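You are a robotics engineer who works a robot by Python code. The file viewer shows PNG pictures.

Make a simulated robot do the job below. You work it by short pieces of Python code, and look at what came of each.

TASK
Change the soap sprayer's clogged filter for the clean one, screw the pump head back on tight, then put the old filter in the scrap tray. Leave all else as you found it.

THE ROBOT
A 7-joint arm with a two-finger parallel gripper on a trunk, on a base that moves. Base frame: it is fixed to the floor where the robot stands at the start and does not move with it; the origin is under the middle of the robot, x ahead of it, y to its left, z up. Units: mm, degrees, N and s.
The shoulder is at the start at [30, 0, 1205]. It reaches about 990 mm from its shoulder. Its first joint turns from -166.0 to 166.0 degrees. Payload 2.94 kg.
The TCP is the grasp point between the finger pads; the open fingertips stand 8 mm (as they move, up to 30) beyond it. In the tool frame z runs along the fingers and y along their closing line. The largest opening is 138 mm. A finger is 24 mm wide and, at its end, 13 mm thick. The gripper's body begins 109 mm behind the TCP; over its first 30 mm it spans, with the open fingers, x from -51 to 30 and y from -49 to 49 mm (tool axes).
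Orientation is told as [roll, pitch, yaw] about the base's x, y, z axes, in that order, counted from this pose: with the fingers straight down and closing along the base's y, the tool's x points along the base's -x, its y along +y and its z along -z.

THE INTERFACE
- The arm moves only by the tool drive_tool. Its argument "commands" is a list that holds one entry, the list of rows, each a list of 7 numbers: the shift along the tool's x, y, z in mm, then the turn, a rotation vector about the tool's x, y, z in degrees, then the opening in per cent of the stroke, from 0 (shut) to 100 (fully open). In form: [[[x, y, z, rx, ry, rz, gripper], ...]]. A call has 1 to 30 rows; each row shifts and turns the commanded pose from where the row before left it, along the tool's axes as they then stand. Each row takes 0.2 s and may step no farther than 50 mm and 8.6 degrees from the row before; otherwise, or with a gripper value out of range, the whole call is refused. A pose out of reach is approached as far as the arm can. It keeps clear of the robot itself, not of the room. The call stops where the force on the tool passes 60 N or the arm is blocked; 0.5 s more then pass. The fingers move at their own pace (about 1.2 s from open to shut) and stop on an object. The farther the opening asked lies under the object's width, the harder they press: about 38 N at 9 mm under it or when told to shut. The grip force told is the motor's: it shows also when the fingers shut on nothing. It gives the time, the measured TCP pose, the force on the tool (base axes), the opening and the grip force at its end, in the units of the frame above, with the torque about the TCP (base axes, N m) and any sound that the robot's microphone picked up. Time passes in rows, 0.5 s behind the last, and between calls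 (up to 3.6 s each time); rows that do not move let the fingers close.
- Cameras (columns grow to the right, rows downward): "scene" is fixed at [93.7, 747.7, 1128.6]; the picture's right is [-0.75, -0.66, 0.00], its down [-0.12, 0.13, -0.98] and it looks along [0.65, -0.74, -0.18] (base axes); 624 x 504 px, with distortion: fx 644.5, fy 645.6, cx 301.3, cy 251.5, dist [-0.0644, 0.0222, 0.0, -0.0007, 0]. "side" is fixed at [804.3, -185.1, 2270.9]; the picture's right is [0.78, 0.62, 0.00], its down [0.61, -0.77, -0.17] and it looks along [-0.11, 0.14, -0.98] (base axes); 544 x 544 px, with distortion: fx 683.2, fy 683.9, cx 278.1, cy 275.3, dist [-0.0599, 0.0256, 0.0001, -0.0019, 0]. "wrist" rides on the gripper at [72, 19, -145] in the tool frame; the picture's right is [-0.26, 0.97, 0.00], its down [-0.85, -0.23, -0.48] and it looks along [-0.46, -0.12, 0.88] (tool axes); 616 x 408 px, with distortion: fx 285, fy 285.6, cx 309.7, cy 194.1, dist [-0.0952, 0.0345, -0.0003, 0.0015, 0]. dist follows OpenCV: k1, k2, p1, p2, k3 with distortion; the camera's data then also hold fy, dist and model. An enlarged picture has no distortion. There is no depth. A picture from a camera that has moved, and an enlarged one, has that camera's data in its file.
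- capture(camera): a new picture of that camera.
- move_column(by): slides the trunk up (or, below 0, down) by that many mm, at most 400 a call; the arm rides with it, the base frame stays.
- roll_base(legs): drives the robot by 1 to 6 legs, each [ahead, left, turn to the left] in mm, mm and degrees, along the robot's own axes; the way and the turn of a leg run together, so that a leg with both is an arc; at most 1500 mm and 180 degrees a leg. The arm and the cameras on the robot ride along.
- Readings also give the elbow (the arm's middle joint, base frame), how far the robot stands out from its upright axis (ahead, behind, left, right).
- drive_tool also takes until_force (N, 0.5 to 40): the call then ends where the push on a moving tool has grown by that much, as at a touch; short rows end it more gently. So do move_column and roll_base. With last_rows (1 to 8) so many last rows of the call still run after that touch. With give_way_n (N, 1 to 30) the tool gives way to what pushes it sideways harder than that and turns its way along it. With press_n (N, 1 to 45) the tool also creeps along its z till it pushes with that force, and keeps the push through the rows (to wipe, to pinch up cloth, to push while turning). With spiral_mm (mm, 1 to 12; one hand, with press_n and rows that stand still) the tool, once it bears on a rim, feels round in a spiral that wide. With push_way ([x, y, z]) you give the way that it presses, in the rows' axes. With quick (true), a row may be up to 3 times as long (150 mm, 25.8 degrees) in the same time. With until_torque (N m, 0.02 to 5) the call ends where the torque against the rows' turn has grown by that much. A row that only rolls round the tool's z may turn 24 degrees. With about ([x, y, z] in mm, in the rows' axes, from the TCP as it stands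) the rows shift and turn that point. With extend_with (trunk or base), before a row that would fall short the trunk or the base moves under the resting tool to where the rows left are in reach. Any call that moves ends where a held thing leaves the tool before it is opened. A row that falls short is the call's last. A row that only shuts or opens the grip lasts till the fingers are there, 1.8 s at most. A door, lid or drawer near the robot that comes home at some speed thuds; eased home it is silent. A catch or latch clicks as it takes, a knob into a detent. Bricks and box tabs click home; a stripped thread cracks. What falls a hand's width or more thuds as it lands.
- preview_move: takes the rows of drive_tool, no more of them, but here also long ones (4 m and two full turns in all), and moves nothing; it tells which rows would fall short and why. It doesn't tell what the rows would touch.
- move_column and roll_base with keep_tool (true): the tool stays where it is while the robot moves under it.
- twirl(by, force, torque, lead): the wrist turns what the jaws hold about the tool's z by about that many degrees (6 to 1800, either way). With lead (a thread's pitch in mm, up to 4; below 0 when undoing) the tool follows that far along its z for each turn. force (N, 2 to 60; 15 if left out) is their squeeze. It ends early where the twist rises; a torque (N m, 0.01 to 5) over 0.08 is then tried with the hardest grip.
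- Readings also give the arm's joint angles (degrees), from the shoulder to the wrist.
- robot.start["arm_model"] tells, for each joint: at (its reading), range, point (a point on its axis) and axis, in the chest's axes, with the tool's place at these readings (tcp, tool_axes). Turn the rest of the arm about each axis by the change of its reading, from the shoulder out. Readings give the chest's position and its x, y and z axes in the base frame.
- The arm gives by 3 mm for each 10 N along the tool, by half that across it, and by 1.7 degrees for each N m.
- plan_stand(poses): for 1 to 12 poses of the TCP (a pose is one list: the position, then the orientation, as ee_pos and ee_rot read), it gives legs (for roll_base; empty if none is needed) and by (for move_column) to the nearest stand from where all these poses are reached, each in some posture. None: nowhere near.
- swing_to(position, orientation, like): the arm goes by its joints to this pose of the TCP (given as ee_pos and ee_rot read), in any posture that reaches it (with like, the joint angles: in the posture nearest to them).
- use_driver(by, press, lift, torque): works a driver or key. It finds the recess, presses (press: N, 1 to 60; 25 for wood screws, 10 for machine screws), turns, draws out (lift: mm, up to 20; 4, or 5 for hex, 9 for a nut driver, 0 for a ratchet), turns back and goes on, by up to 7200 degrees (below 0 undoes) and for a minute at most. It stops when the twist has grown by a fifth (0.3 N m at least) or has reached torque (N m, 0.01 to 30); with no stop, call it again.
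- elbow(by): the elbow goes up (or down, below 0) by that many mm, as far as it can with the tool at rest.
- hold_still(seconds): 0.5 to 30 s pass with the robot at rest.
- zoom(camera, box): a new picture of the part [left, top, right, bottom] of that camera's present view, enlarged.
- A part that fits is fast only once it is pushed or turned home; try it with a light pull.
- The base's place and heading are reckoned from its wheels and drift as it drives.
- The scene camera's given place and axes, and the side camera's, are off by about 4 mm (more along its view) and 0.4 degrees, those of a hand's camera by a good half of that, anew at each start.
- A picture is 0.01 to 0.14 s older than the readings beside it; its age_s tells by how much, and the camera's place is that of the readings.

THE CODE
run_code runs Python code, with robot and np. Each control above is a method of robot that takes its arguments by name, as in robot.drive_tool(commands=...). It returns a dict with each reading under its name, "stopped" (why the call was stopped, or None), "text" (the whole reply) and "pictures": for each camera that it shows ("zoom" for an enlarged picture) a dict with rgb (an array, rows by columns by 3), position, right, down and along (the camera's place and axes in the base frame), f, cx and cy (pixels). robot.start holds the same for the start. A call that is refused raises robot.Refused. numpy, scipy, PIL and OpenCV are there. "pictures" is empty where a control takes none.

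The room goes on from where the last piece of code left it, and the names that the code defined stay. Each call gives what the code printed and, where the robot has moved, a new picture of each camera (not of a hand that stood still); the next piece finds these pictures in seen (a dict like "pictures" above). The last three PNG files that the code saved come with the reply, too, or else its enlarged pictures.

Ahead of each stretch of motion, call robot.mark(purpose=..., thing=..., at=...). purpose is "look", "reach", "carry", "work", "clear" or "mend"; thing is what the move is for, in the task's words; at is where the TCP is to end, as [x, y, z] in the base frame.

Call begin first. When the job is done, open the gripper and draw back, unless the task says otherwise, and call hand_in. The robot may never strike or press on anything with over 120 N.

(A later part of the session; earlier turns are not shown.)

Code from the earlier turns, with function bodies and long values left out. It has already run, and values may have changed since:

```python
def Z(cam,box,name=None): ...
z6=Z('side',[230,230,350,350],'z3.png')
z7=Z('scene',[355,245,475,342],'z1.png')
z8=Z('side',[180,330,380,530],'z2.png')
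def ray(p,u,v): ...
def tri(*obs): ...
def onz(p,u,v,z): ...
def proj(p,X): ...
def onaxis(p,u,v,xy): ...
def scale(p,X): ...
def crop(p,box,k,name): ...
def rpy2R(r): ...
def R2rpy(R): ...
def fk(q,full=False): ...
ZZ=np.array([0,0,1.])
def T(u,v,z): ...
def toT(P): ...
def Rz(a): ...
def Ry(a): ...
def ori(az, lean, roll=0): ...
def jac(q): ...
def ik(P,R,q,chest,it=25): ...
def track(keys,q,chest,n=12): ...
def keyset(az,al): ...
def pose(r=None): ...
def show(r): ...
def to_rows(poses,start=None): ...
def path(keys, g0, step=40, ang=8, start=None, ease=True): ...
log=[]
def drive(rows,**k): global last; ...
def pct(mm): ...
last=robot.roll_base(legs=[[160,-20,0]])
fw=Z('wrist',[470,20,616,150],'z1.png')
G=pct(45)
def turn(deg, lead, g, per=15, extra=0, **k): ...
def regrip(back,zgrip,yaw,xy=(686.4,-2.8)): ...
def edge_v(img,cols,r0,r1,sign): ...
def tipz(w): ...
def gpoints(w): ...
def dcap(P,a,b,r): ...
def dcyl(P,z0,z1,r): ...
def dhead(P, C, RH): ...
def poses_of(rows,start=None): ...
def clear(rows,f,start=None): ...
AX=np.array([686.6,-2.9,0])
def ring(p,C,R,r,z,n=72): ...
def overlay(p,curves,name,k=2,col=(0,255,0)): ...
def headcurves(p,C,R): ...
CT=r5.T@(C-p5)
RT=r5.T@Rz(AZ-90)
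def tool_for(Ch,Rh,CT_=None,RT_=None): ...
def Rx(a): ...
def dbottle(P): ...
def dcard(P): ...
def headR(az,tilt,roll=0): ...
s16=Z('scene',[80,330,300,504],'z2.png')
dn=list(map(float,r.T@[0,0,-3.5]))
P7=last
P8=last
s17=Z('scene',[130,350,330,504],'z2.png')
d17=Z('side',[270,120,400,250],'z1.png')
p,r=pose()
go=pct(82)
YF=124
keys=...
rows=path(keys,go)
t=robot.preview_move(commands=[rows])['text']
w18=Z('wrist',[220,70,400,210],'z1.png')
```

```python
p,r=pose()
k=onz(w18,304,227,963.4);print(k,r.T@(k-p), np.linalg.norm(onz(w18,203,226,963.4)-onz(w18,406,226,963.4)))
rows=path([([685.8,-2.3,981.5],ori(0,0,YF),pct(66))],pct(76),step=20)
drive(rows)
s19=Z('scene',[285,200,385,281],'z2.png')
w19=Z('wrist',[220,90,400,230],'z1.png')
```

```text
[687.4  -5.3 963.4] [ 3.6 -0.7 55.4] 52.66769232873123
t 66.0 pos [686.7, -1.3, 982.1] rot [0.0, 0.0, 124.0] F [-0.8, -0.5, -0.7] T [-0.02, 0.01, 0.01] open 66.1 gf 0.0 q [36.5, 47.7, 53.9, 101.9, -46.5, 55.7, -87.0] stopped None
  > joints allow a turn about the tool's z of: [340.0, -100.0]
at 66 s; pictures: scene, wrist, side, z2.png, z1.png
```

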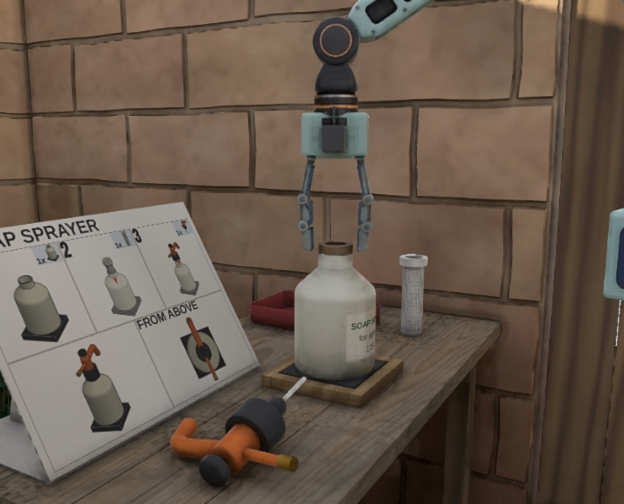

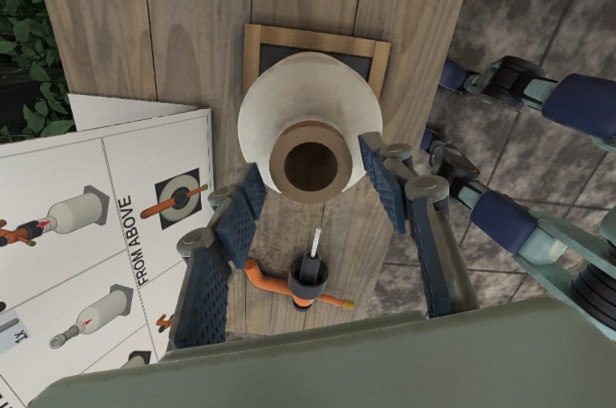

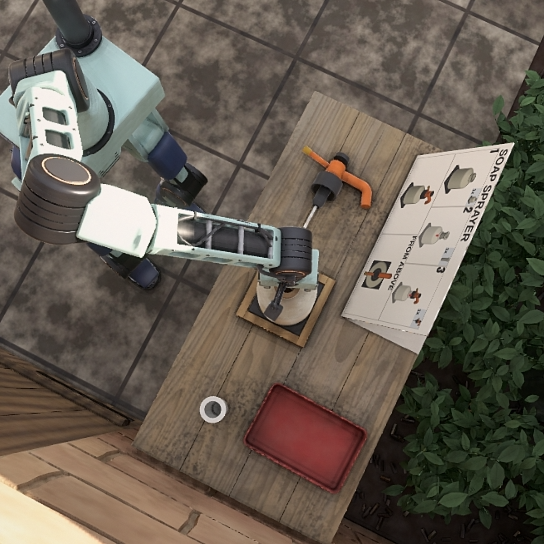

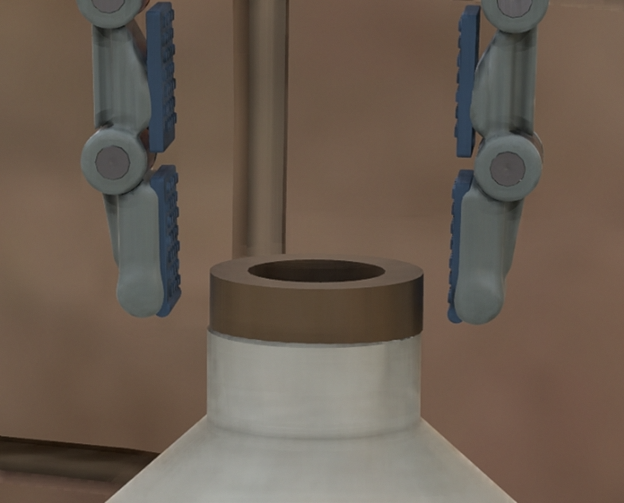

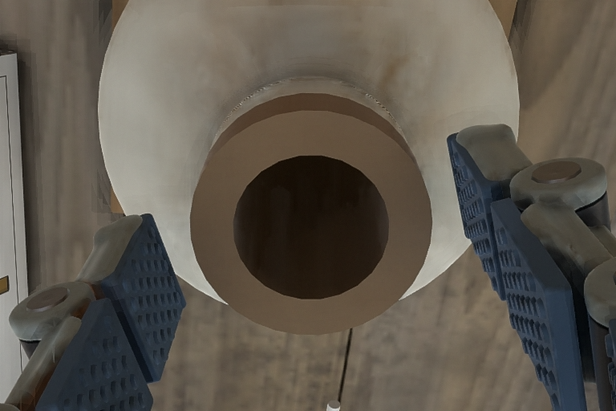

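```python
p,r=pose()
k=onz(w19,311,227,963.4);print(k,r.T@(k-p))
GF=pct(40)
drive([[1.0,0,0,0,0,0,pct(62)],[0,0,0,0,0,0,GF]]);P10=last
robot.mark(purpose='carry',thing='clogged filter',at=[float(x) for x in T(75,275,912)])
drive([[0,0,-4,0,0,0,GF]]*3)
s20=Z('scene',[285,200,385,281],'z2.png')
w20=Z('wrist',[220,90,400,230],'z1.png')
```

```text
[687.5  -6.1 963.4] [ 4.4  2.  18.7]
t 67.2 pos [688.2, -2.4, 982.3] rot [0.0, 0.0, 124.0] F [-0.4, 0.4, 0.1] T [0.05, 0.01, -0.04] open 51.3 gf 37.3 q [36.5, 47.8, 53.9, 101.7, -46.5, 55.7, -87.1] stopped None
  > joints allow a turn about the tool's z of: [340.0, -100.0]
t 68.3 pos [688.1, -2.6, 994.4] rot [0.0, 0.0, 124.0] F [-1.1, -0.1, 0.0] T [-0.03, 0.0, -0.04] open 51.3 gf 37.3 q [37.6, 47.1, 55.8, 101.5, -46.1, 57.3, -87.3] stopped None
  > joints allow a turn about the tool's z of: [340.0, -100.0]
at 68 s; pictures: scene, wrist, side, z2.png, z1.png
```

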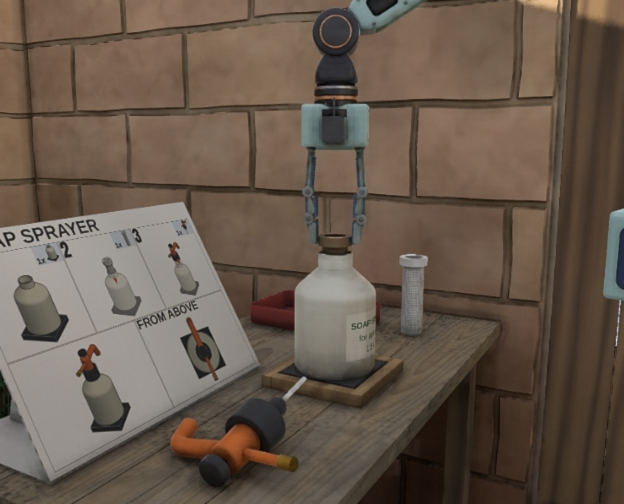

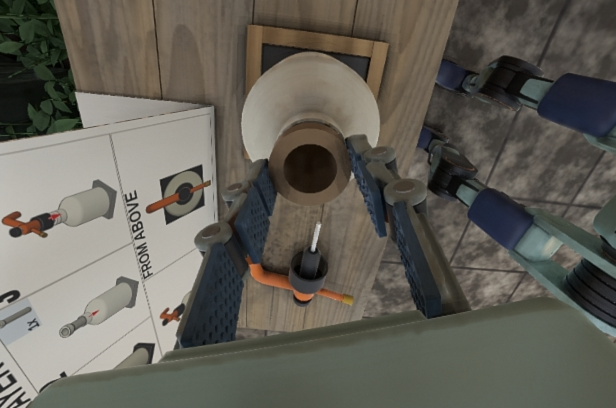

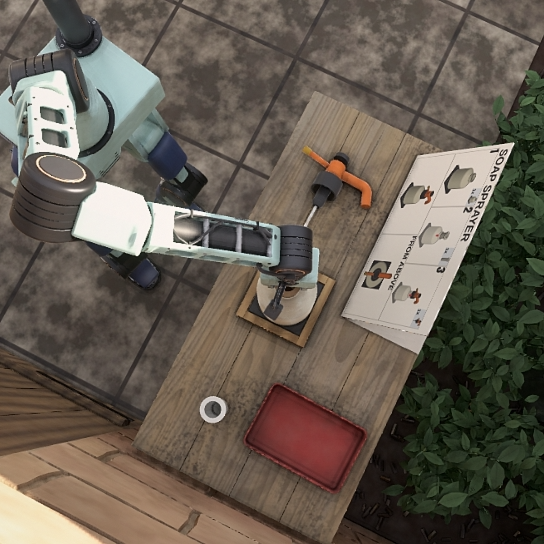

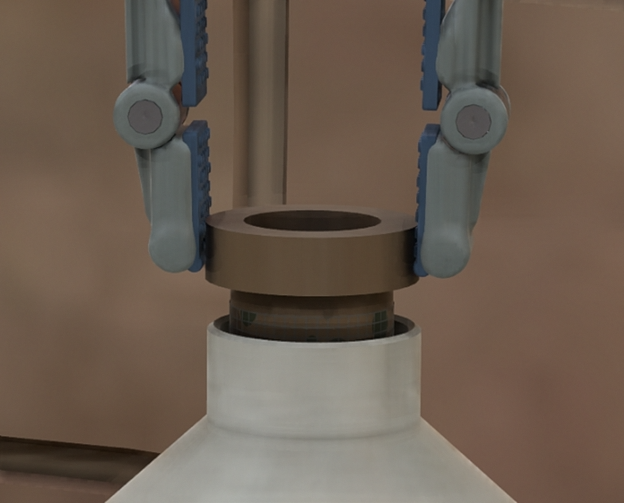

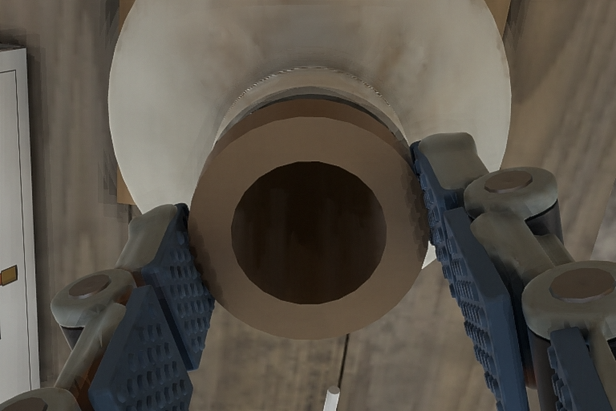

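```python
p,r=pose();RF=ori(0,0,YF)
E=T(75,275,0)
keys=[(np.r_[p[:2],1080],RF,GF),(np.r_[p[:2],1138],RF,GF),(T(120,365,1146),RF,GF),(E+1060*ZZ,RF,GF),(E+927*ZZ,RF,GF)]
rows=path(keys,GF,step=30);print(len(rows))
for P,R,w in poses_of(rows): print(toT(P).round(0),round(np.linalg.norm((P-AX)[:2]),1),'bottom',round(P[2]-166.5))
t=robot.preview_move(commands=[rows])['text'];print(t)
```

```text
18
[ 157.  440. 1009.] 1.5 bottom 842
[ 157.  440. 1038.] 1.5 bottom 871
[ 157.  440. 1067.] 1.5 bottom 900
[ 157.  440. 1099.] 1.5 bottom 932
[ 157.  440. 1131.] 1.5 bottom 965
[ 155.  435. 1141.] 5.3 bottom 974
[ 141.  408. 1144.] 35.9 bottom 978
[ 125.  374. 1146.] 73.0 bottom 979
[ 112.  349. 1143.] 100.9 bottom 977
[  99.  323. 1129.] 130.2 bottom 963
[  87.  299. 1108.] 157.5 bottom 941
[  78.  281. 1082.] 177.2 bottom 916
[  75.  275. 1058.] 184.1 bottom 892
[  75.  275. 1033.] 184.1 bottom 867
[  75.  275. 1006.] 184.1 bottom 840
[ 75. 275. 976.] 184.1 bottom 810
[ 75. 275. 944.] 184.1 bottom 777
[ 75. 275. 927.] 184.1 bottom 760
every row is in reach
at 68 s; pictures: scene, wrist, side
```

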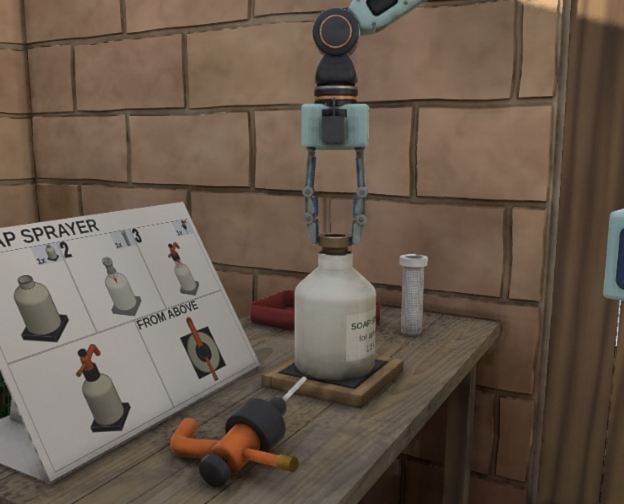

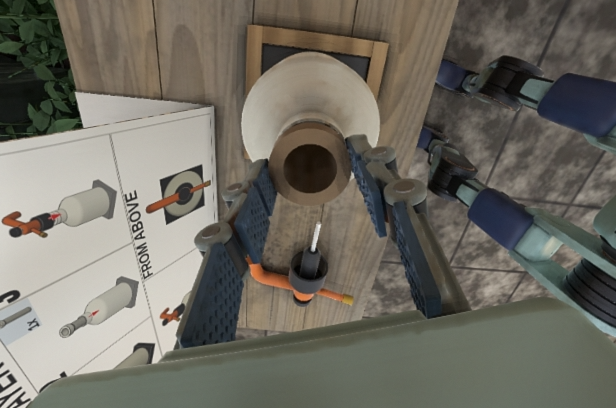

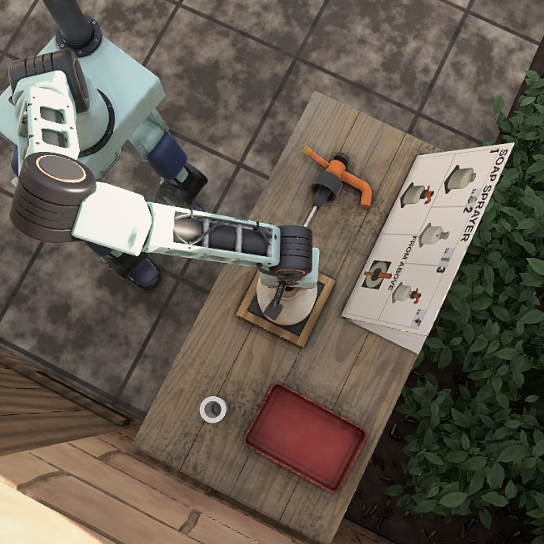

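```python
drive(rows);P11=last
s21=Z('scene',[370,235,500,375],'z2.png')
w21=Z('wrist',[220,0,460,230],'z1.png')
```

```text
t 72.2 pos [642.8, -181.3, 926.5] rot [0.1, 0.0, 124.0] F [-0.2, 0.4, 0.1] T [0.0, 0.02, -0.03] open 51.3 gf 36.9 q [56.9, 51.5, 50.2, 106.1, -52.7, 49.2, -103.5] stopped None
  > joints allow a turn about the tool's z of: [360.0, -80.0]
at 72 s; pictures: scene, wrist, side, z2.png, z1.png
```

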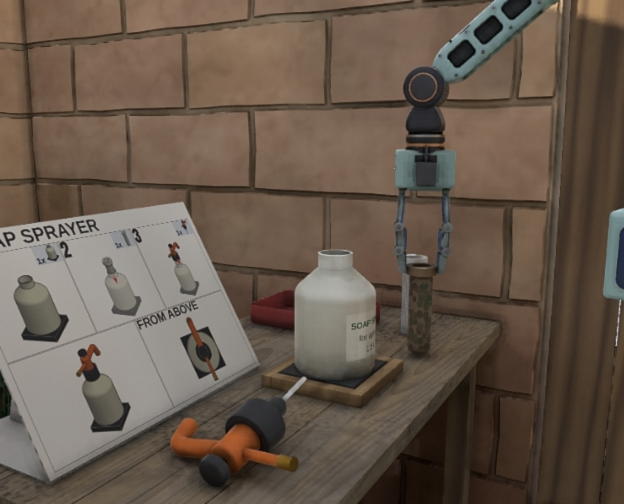

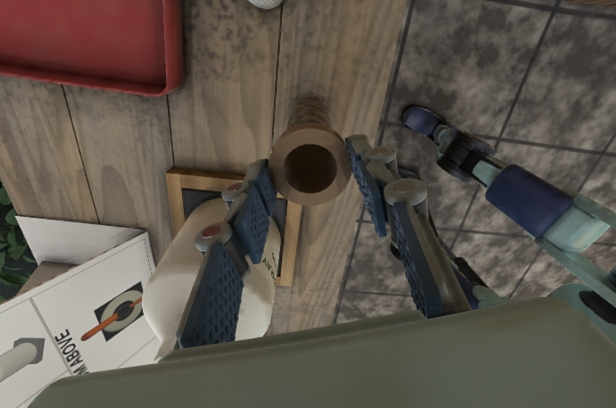

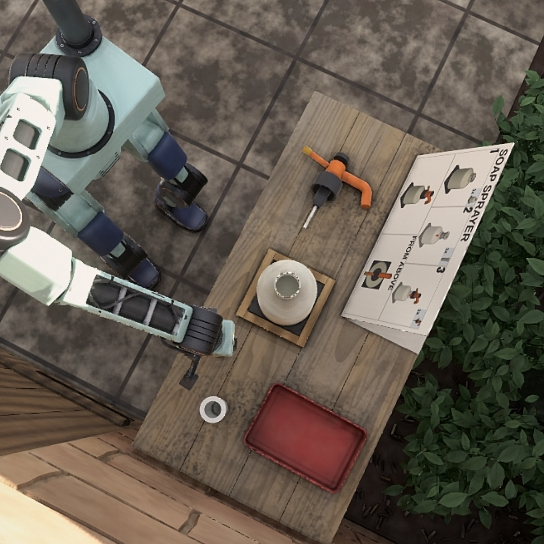

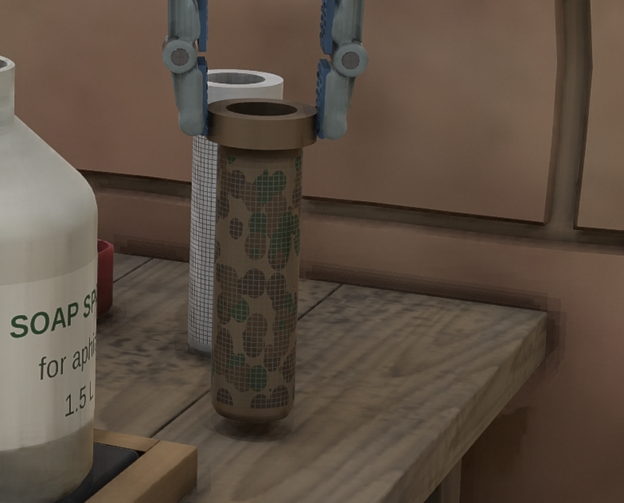

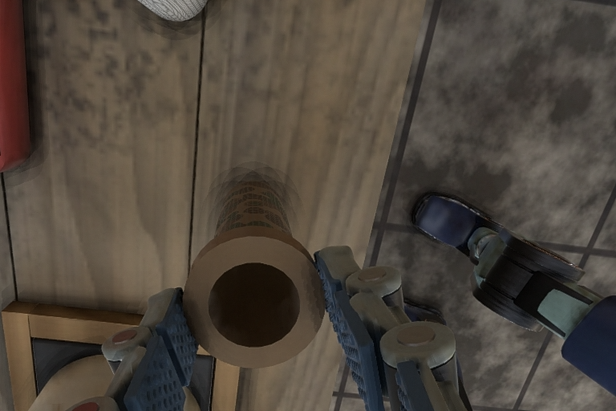

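```python
p,r=pose()
print(proj(s21,p-19*ZZ),proj(s21,p-166*ZZ))
drive([[0,0,3,0,0,0,GF]]*7,until_force=2.0);P12=last
assert last['stopped'] is not None
robot.mark(purpose='clear',thing='clogged filter',at=[float(x) for x in pose()[0]])
drive([[0,0,0,0,0,0,pct(76)],[0,0,0,0,0,0,pct(76)]])
s22=Z('scene',[370,235,500,375],'z2.png')
# clean filter from the earlier pictures
print(onz(fw,395,232,896),onz(z8,90,214,896),onz(z8,90,214,896)+AX*[1,1,0]-onz(z6,261.5,211,1037)*[1,1,0],onaxis(z7,303,62,[722,-284]))
```

```text
[273.  123.9] [262.6 422.9]
t 73.8 pos [642.6, -181.2, 917.1] rot [0.0, 0.1, 124.0] F [0.2, 0.0, 0.7] T [-0.01, -0.01, 0.0] open 51.3 gf 37.1 q [56.3, 52.3, 49.1, 106.0, -53.5, 48.2, -103.0] stopped stopped in row 5: the force on the tool changed by as much as was asked; the commanded pose now lies on the row's line, as far along as the tool got
  > joints allow a turn about the tool's z of: [360.0, -80.0]
  > stopped in row 5: the force on the tool changed by as much as was asked; the commanded pose now lies on the row's line, as far along as the tool got
t 74.5 pos [642.6, -181.2, 917.1] rot [0.0, 0.1, 124.0] F [-0.4, 0.6, -0.6] T [-0.02, -0.01, 0.03] open 76.2 gf 0.0 q [56.3, 52.3, 49.1, 106.1, -53.5, 48.2, -103.0] stopped None
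  > mean force: [0.36, 0.01, 0.17]
  > joints allow a turn about the tool's z of: [360.0, -80.0]
[ 724.2 -286.   896. ] [ 720.5 -287.3  896. ] [ 721.9 -283.9  896. ] [ 726.7 -281.1  904.6]
at 75 s; pictures: scene, wrist, side, z2.png
```

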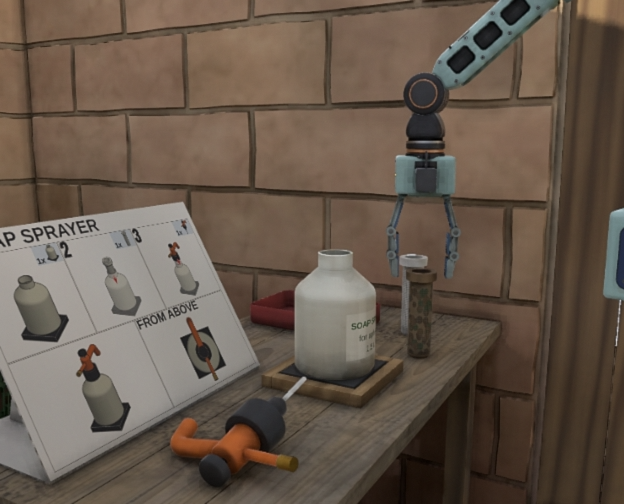

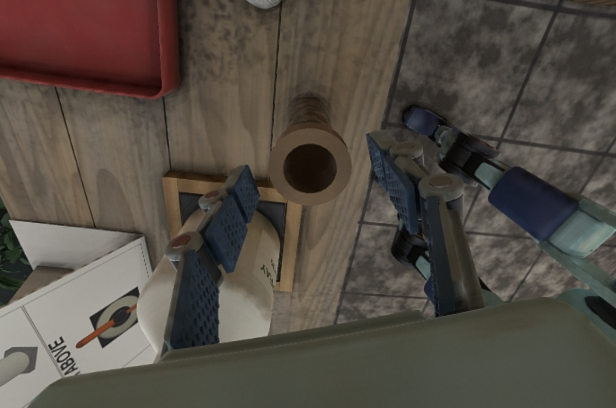

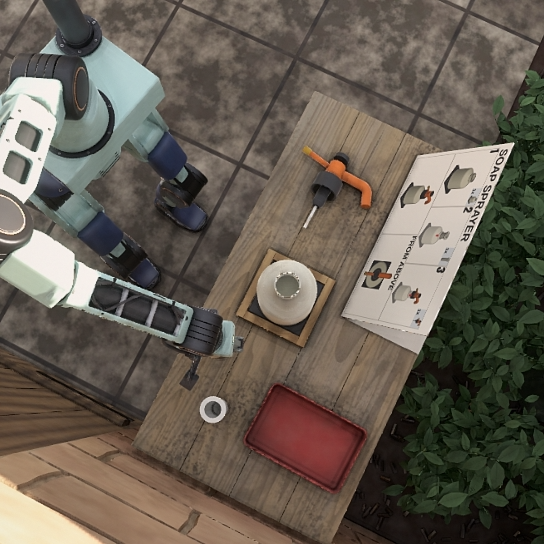

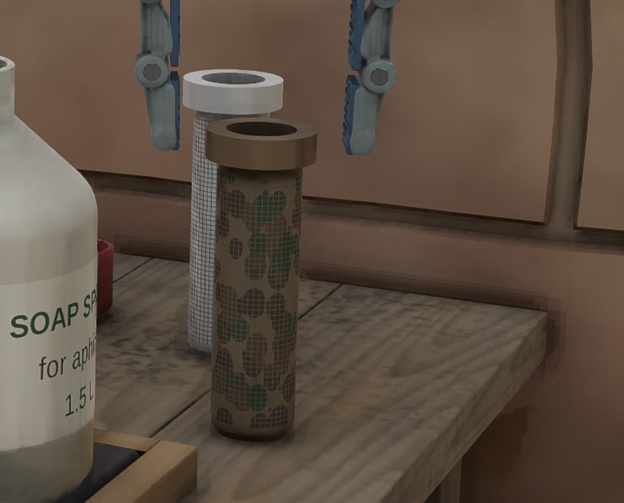

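```python
p,r=pose();g=pct(76)
FC=np.array([722.3,-284.3,0])
robot.mark(purpose='reach',thing='clean filter',at=[722.3,-284.3,917])
keys=[(p+[2,-3,32],RF,g),((p+FC)*[.5,.5,0]+962*ZZ,RF,g),(FC+942*ZZ,RF,g)]
drive(path(keys,g,step=30));P13=last
s23=Z('scene',[370,215,470,296],'z2.png')
w23=Z('wrist',[220,70,400,210],'z1.png')
```

```text
t 76.4 pos [721.7, -286.3, 942.5] rot [0.1, -0.1, 124.0] F [0.0, -0.6, -0.5] T [0.02, 0.02, 0.01] open 76.2 gf 0.1 q [54.4, 61.7, 49.1, 77.8, -48.6, 62.5, -121.9] stopped None
  > joints allow a turn about the tool's z of: [350.0, -60.0]
at 76 s; pictures: scene, wrist, side, z2.png, z1.png
```

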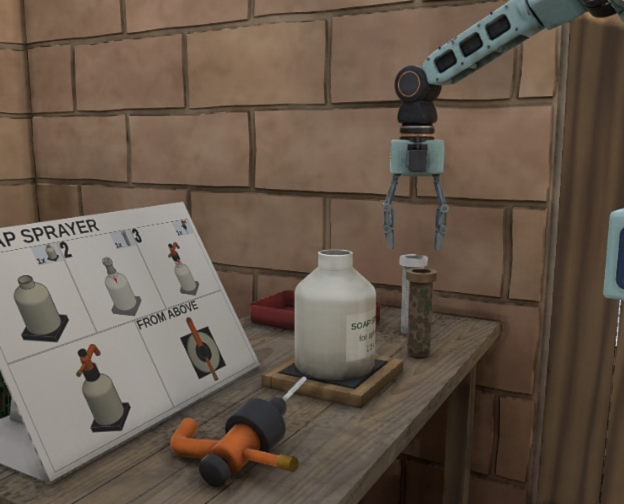

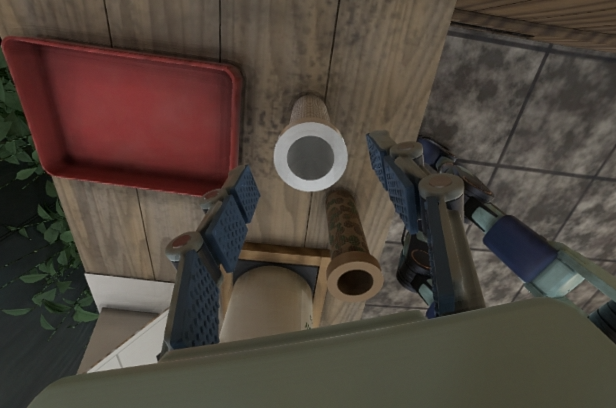

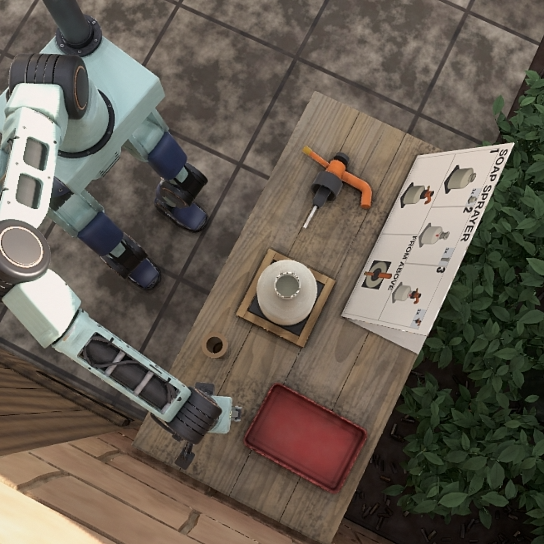

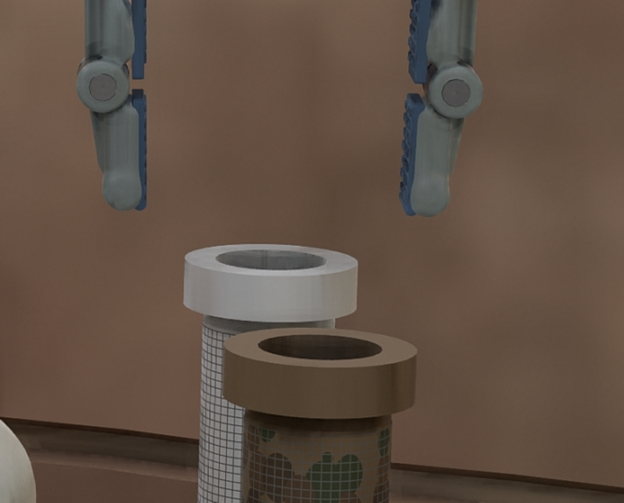

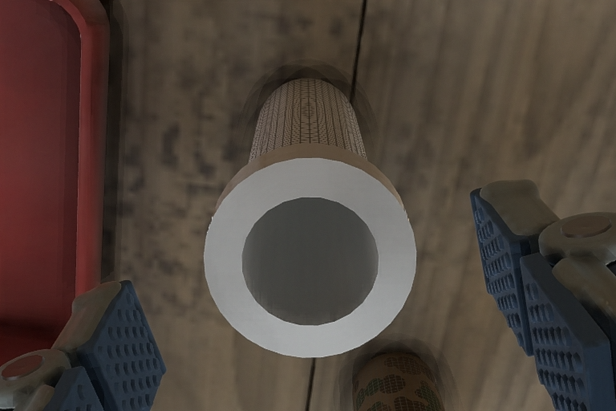

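```python
def intool(pic,u,v,rd,ztool):
    p,r=pose(rd);o,d=ray(pic,u,v);o=r.T@(o-p);d=r.T@d;return o+d*(ztool-o[2])/d[2]
p,r=pose()
k=intool(w23,310,261,last,p[2]-898);print('clean',k,np.linalg.norm(intool(w23,204,259,last,p[2]-898)-intool(w23,416,259,last,p[2]-898)))
ref=intool(w21,254,305,P11,19);print('held old',ref)
tgt=p+r@[k[0]-1.8,k[1]-ref[1]+0.3,0];tgt[2]=916.5;print(tgt)
drive(path([(tgt,RF,pct(64))],pct(76),step=15)+[[0,0,0,0,0,0,GF]]);P14=last
s24=Z('scene',[370,215,470,296],'z2.png')
w24=Z('wrist',[220,90,400,230],'z1.png')
```

```text
clean [-0.2 -0.1 44.5] 52.46202622073582
held old [ 2.4  1.3 19. ]
[ 721.5 -284.   916.5]
t 77.9 pos [721.0, -283.2, 916.5] rot [0.1, -0.2, 124.0] F [-0.3, -0.2, 0.8] T [-0.01, -0.03, 0.01] open 51.1 gf 37.5 q [54.2, 64.5, 48.8, 77.8, -51.1, 60.8, -120.7] stopped None
  > joints allow a turn about the tool's z of: [350.0, -60.0]
at 78 s; pictures: scene, wrist, side, z2.png, z1.png
```

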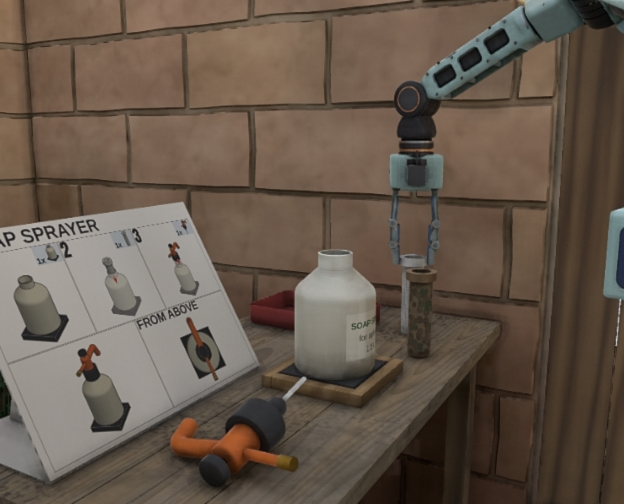

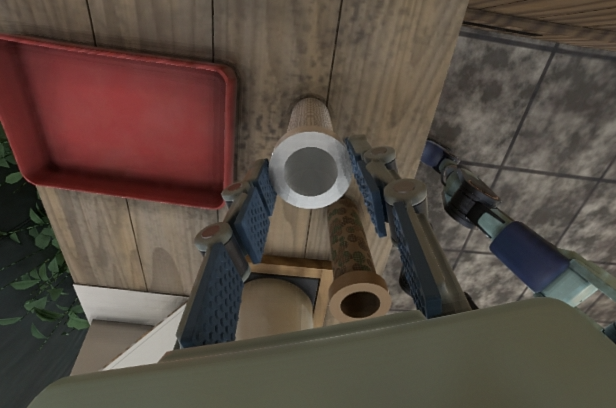

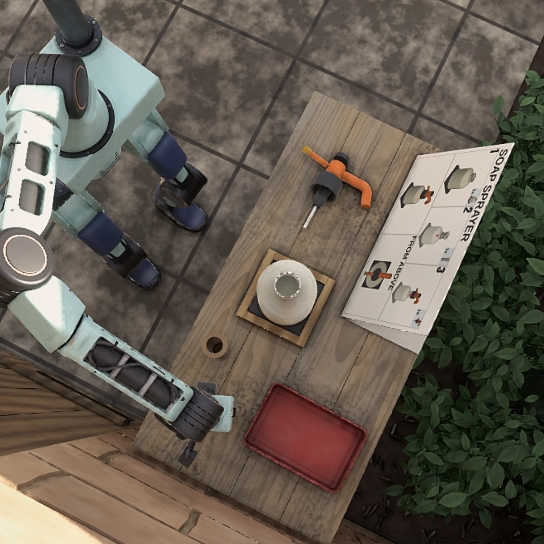

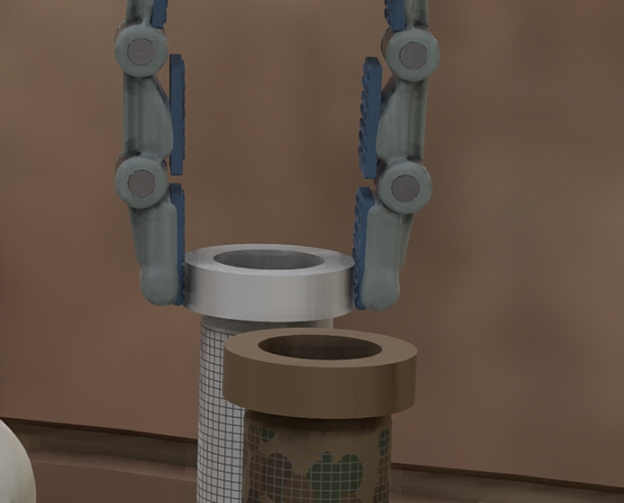

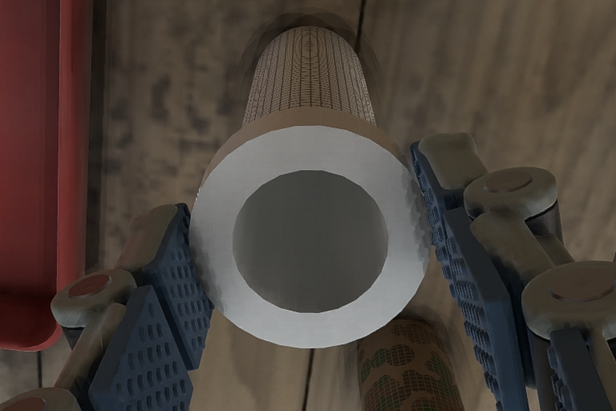

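```python
p,r=pose();NK=np.array([687.9,-3.6,0]);p0=p*[1,1,0]
robot.mark(purpose='carry',thing='clean filter',at=[687.9,-3.6,982])
keys=[(p0+975*ZZ,RF,GF),(p0+.15*(NK-p0)+1085*ZZ,RF,GF),(p0+.62*(NK-p0)+1142*ZZ,RF,GF),(p0+.96*(NK-p0)+1140*ZZ,RF,GF),(NK+1128*ZZ,RF,GF)]
rows=path(keys,GF,step=32);print(len(rows))
def filt(P): return np.array([P-z*ZZ for z in np.linspace(19,147,8)])
c=[(round(np.minimum(dcyl(filt(P)-AX,750,905,63),dcyl(filt(P)-AX,750,949,27)).min()-20.5),round(dcyl(filt(P)-E,750,898,26).min()-20.5)) for P,R,w in poses_of(rows)];print(c)
assert min(min(x) for x in c)>8
drive(rows);P15=last
s25=Z('scene',[285,200,385,281],'z2.png')
w25=Z('wrist',[250,50,370,170],'z1.png')
```

```text
15
[(199, 81), (199, 81), (197, 80), (189, 73), (176, 63), (162, 59), (148, 58), (129, 63), (110, 73), (92, 86), (69, 98), (43, 115), (26, 135), (23, 155), (12, 158)]
t 81.4 pos [688.7, -3.2, 1125.7] rot [0.0, 0.1, 124.0] F [-0.6, -0.1, 0.0] T [0.04, 0.01, 0.05] open 51.1 gf 37.8 q [41.8, 37.0, 63.6, 93.8, -34.8, 71.4, -95.2] stopped None
  > joints allow a turn about the tool's z of: [300.0, -100.0]
at 81 s; pictures: scene, wrist, side, z2.png, z1.png
```

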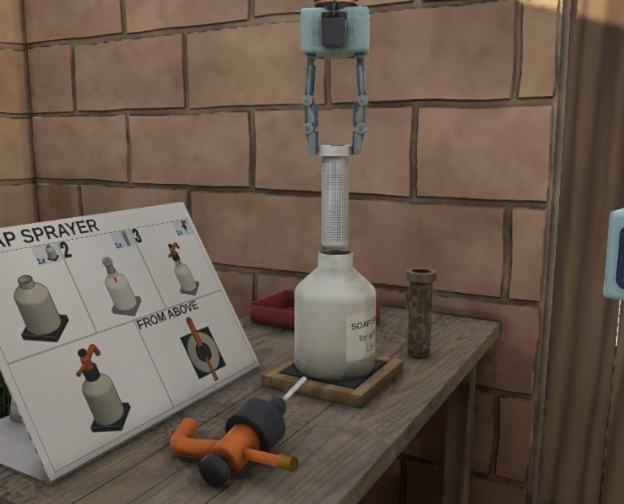

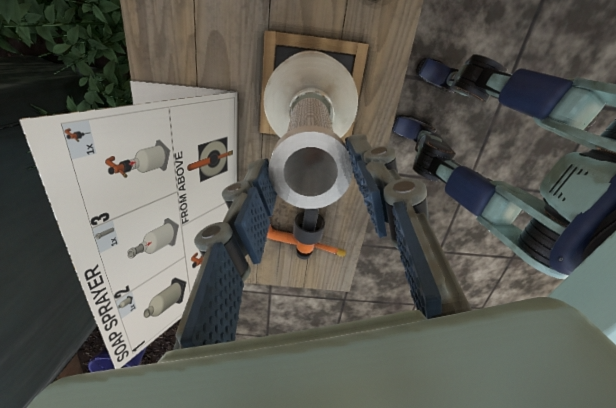

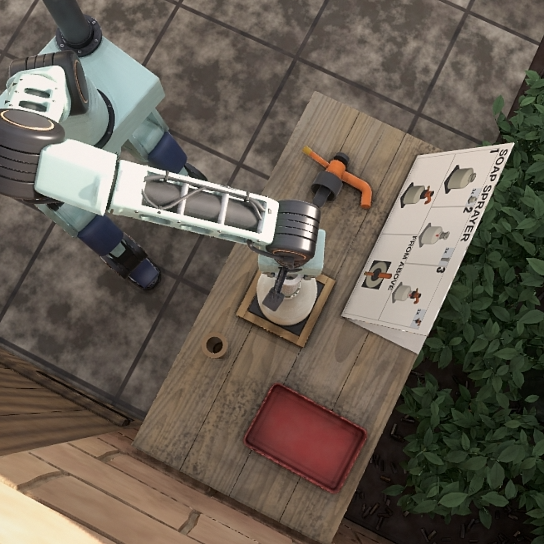

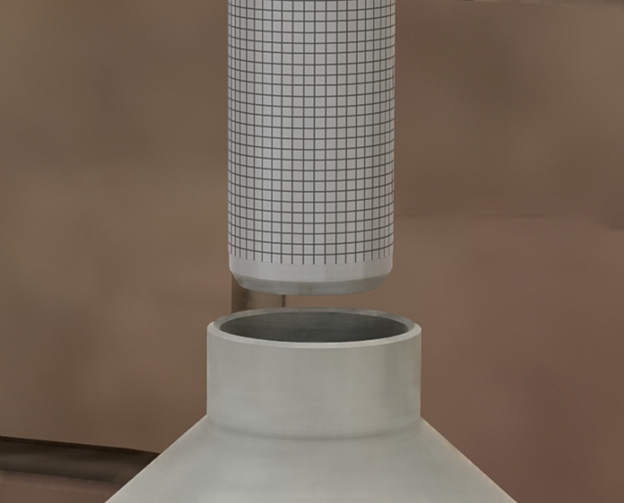

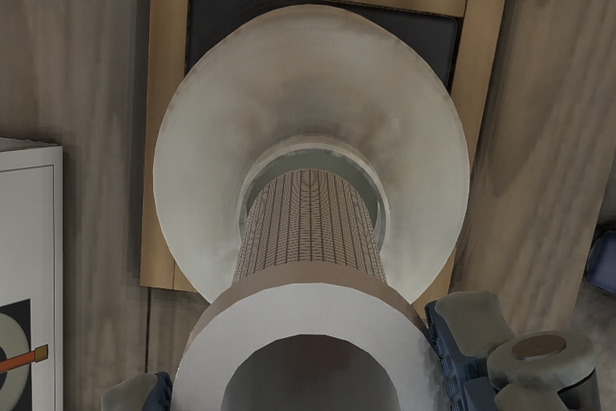

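```python
p,r=pose()
rows=[[0,0.8,5,0,0,0,GF]]+[[0,0,d,0,0,0,GF] for d in (7,9,12,18,22,22,18,13,8)]
drive(rows)
assert last['stopped'] is None and abs(last['ft_force'][2])<4
s26=Z('scene',[285,200,385,281],'z1.png')
drive([[0,0,2.5,0,0,0,GF]]*7,until_force=4.0);P16=last
s27=Z('scene',[285,200,385,281],'z2.png')
w27=Z('wrist',[220,90,400,230],'z3.png')
```

```text
t 83.9 pos [687.9, -3.4, 992.6] rot [0.0, 0.1, 124.1] F [0.2, 0.2, 0.0] T [-0.04, -0.01, 0.02] open 51.1 gf 38.0 q [36.7, 46.6, 54.1, 101.5, -45.1, 56.3, -88.1] stopped None
  > joints allow a turn about the tool's z of: [340.0, -100.0]
t 85.7 pos [689.3, -4.2, 980.7] rot [0.0, 0.1, 124.1] F [0.1, 0.3, 0.9] T [0.03, 0.01, -0.02] open 51.1 gf 37.7 q [36.0, 47.5, 52.9, 101.8, -46.0, 55.0, -87.6] stopped stopped in row 7: the force on the tool changed by as much as was asked; the commanded pose now lies on the row's line, as far along as the tool got
  > joints allow a turn about the tool's z of: [340.0, -100.0]
  > stopped in row 7: the force on the tool changed by as much as was asked; the commanded pose now lies on the row's line, as far along as the tool got
at 86 s; pictures: scene, wrist, side, z1.png, z2.png, z3.png
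```

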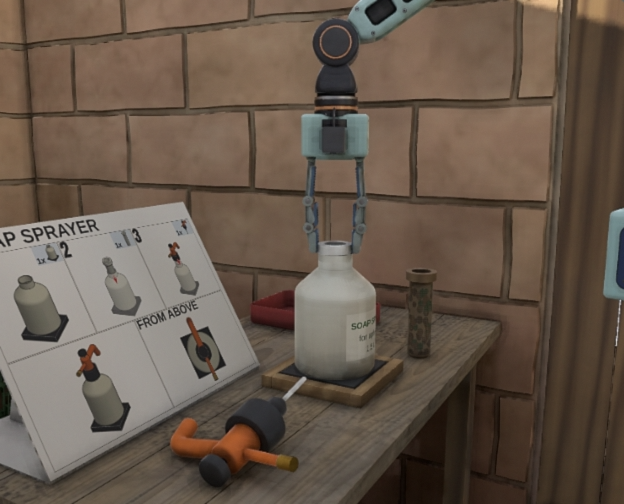

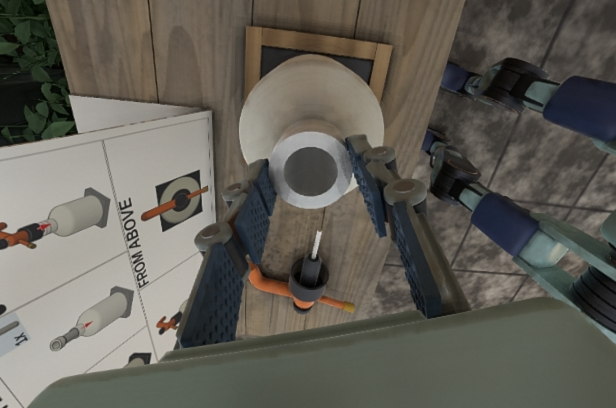

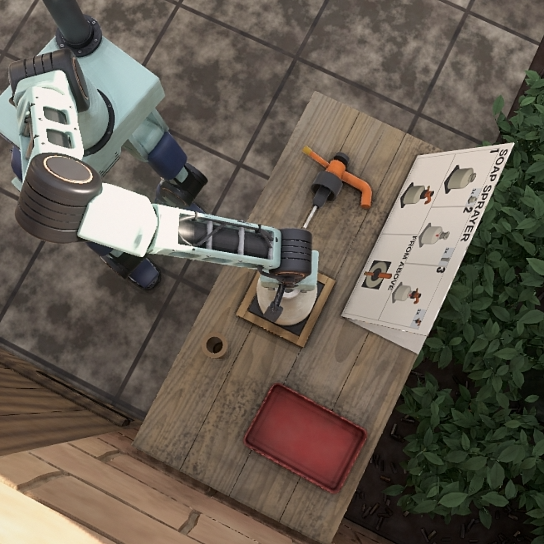

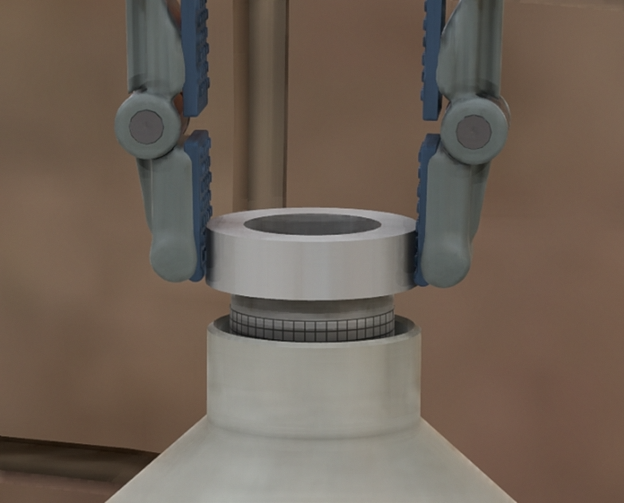

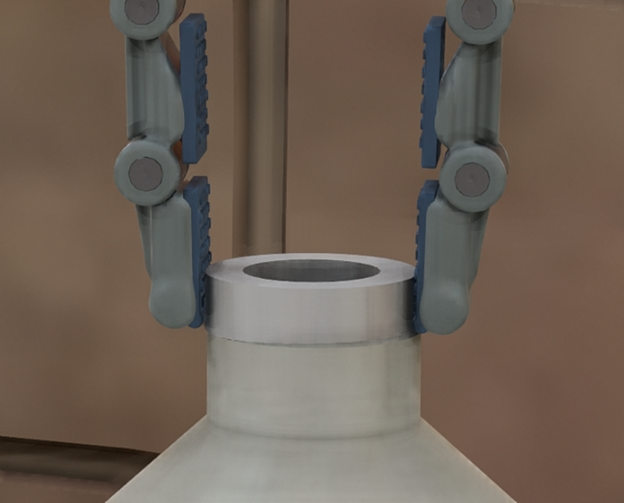

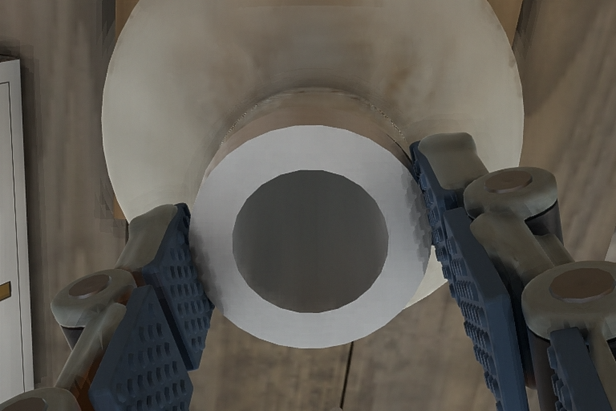

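```python
s28=Z('scene',[160,365,320,495],'z1.png')
d28=Z('side',[285,135,385,235],'z2.png')
w28=Z('wrist',[235,220,375,325],'z3.png')
print(P8['pictures'].keys(),P7['pictures'].keys())
```

```text
dict_keys([]) dict_keys([])
at 86 s; pictures: z1.png, z2.png, z3.png
```

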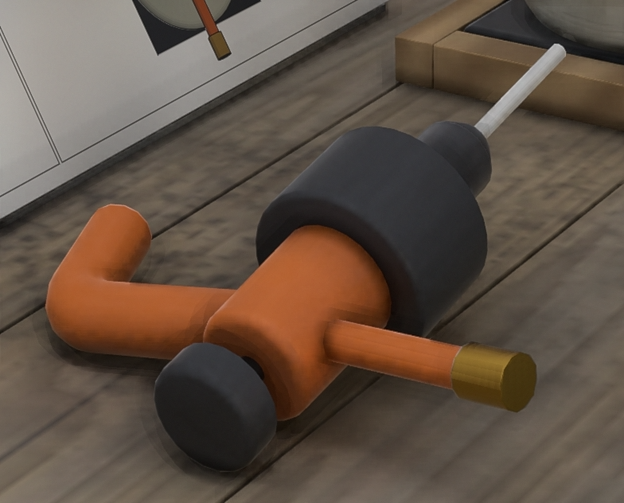

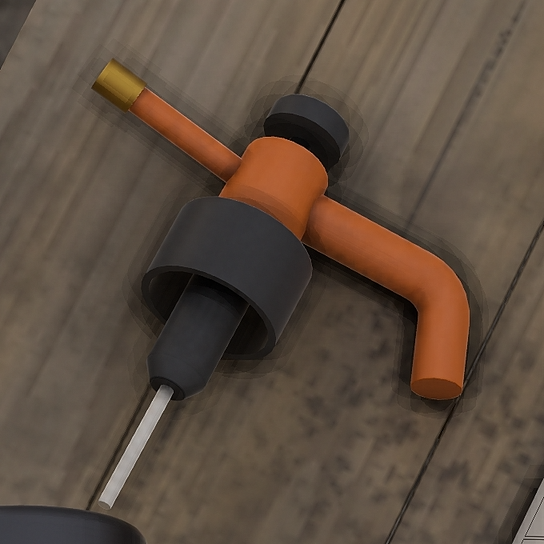

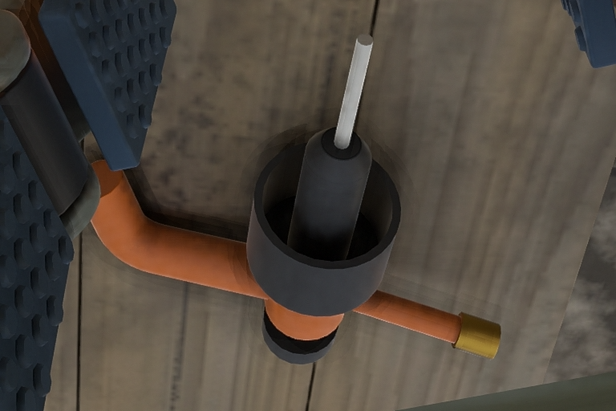

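```python
tip,e1=tri((s28,560,49),(d28,104,504));kn,e2=tri((s28,210,413),(d28,313,116));nz,e3=tri((s28,519,381),(d28,103,73));hk,e4=tri((s28,126,228),(d28,437,388))
print(toT(tip),e1,toT(kn),e2,toT(nz),e3,toT(hk),e4,np.linalg.norm(kn-tip))
tip3,e=tri((s28,560,49),(d28,104,504),(w28,364,40));print(toT(tip3),e)
cb,e=tri((d28,208,314),(w28,328,204));print('collar bottom centre',toT(cb),e)
zh=(kn-tip)/np.linalg.norm(kn-tip);print('axis az',np.degrees(np.arctan2(zh[1],zh[0])),'el',np.degrees(np.arcsin(zh[2])))
xh=hk-nz;xh-=zh*(xh@zh);xh/=np.linalg.norm(xh);print('handle az',np.degrees(np.arctan2(xh[1],xh[0])),'el',np.degrees(np.arcsin(xh[2])))
Cl=kn-zh*86.5;print('collar centre raw',toT(Cl))
# camera offset from the held head (picture s16) and from fingertips in d17
rd=[l for l in log if abs(l['time_s']-59.0)<.1][0];p,r=pose(rd)
kt=p+r@(CT+RT@[0,0,86.5]);print('held knob',proj(s16,kt),'seen (396,311)',scale(s16,kt))
p,r=pose(P8)
for y in (-47.5,47.5): print('tip',proj(d17,p+r@[12,y,26]),proj(s17,p+r@[0,y,26]))
print(scale(d17,p),scale(s17,p))
```

```text
[127.6 589.4 812.4] [3.6, 3.6] [130.  790.5 772.2] [2.6, 2.6] [ 44.9 762.1 791.2] [3.5, 3.5] [227.6 706.  770.5] [3.0, 3.0] 205.0474214703259
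[127.7 589.3 812.3] [3.6, 3.7, 0.3]
collar bottom centre [128.6 683.3 796.4] [1.6, 1.6]
axis az 101.70487976996125 el -11.2933373691008
handle az 9.816578006225283 el -9.36961312888351
collar centre raw [129.  705.7 789.2]
held knob [392.9 335.5] seen (396,311) 0.3803383048165795
tip [296.9 354. ] [326.8 279. ]
tip [141.9 275.5] [532.8 307.8]
0.541717975432051 0.38120539302079653
at 86 s; pictures: none, as the robot has not moved
```

```python
CL=T(128.8,705.3,781.2)+2.7*zh
RL=headR(11.7,101.3,3)
print(RL[:,2]*100,zh*100)
Pg,Rg=tool_for(CL,RL);print(Pg,R2rpy(Rg),'lowest',[(Pg+gpoints(w)@Rg.T)[:,2].min() for w in (61,82)])
p,r=pose();go=pct(82)
st=(p,r)
keys=[(p+36*ZZ,r,pct(76)),(T(150,520,1022),ori(120,-8),pct(78)),(T(135,720,930),ori(106,-32),go),(Pg-62*Rg[:,2],Rg,go)]
rows=path(keys,pct(76),step=36,ang=7);print(len(rows),clear(rows,dbottle),clear(rows,dcard))
RLt=np.column_stack([xh,np.cross(zh,xh),zh])
print(clear(rows,lambda P:dhead(P,CL-2.7*zh,RLt)))
t=robot.preview_move(commands=[rows])['text'];print(t);assert 'every row' in t and min(clear(rows,dbottle))>8
robot.mark(purpose='clear',thing='clean filter',at=[float(x) for x in p+36*ZZ])
drive([[0,0,0,0,0,0,pct(76)]])
robot.mark(purpose='reach',thing='pump head',at=[float(x) for x in Pg])
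drive(rows);P17=last
w29=Z('wrist',[170,0,430,260],'z1.png')
overlay(w29,[ring(w29,CL-2.7*zh,RLt,*a) for a in ((31,-19.5),(31,19.5),(18,86.5),(3,-118.5),(13.5,-48))],'z2.png')
s29=Z('scene',[285,200,385,281],'z3.png')
```

```text
[-19.9  96.  -19.6] [-19.9  96.  -19.6]
[601.3 260.9 791.4] [  3.7  41.3 103.7] lowest [np.float64(759.630632423501), np.float64(761.366580210738)]
14 [10, 23, 27, 46, 72, 99, 117, 140, 164, 187, 203, 215, 224, 227] [172, 180, 184, 187, 188, 186, 182, 175, 167, 159, 149, 136, 120, 112]
[282, 289, 266, 240, 219, 195, 170, 145, 121, 102, 86, 63, 39, 25]
every row is in reach
t 86.5 pos [689.2, -4.2, 980.7] rot [0.0, 0.1, 124.1] F [1.1, -0.2, 0.4] T [0.03, 0.0, 0.02] open 76.5 gf 0.1 q [36.0, 47.5, 53.0, 101.8, -46.0, 55.0, -87.6] stopped None
  > mean force: [-0.11, -0.05, 0.22]
  > joints allow a turn about the tool's z of: [340.0, -100.0]
t 89.8 pos [594.8, 301.5, 838.4] rot [3.5, 41.5, 103.5] F [-0.1, 0.5, -0.8] T [0.01, 0.0, -0.01] open 81.3 gf 0.3 q [-38.2, 79.0, 29.7, 59.9, -56.4, 88.7, -23.6] stopped None
  > joints allow a turn about the tool's z of: [240.0, -150.0]
at 90 s; pictures: scene, wrist, side, z1.png, z2.png, z3.png
```

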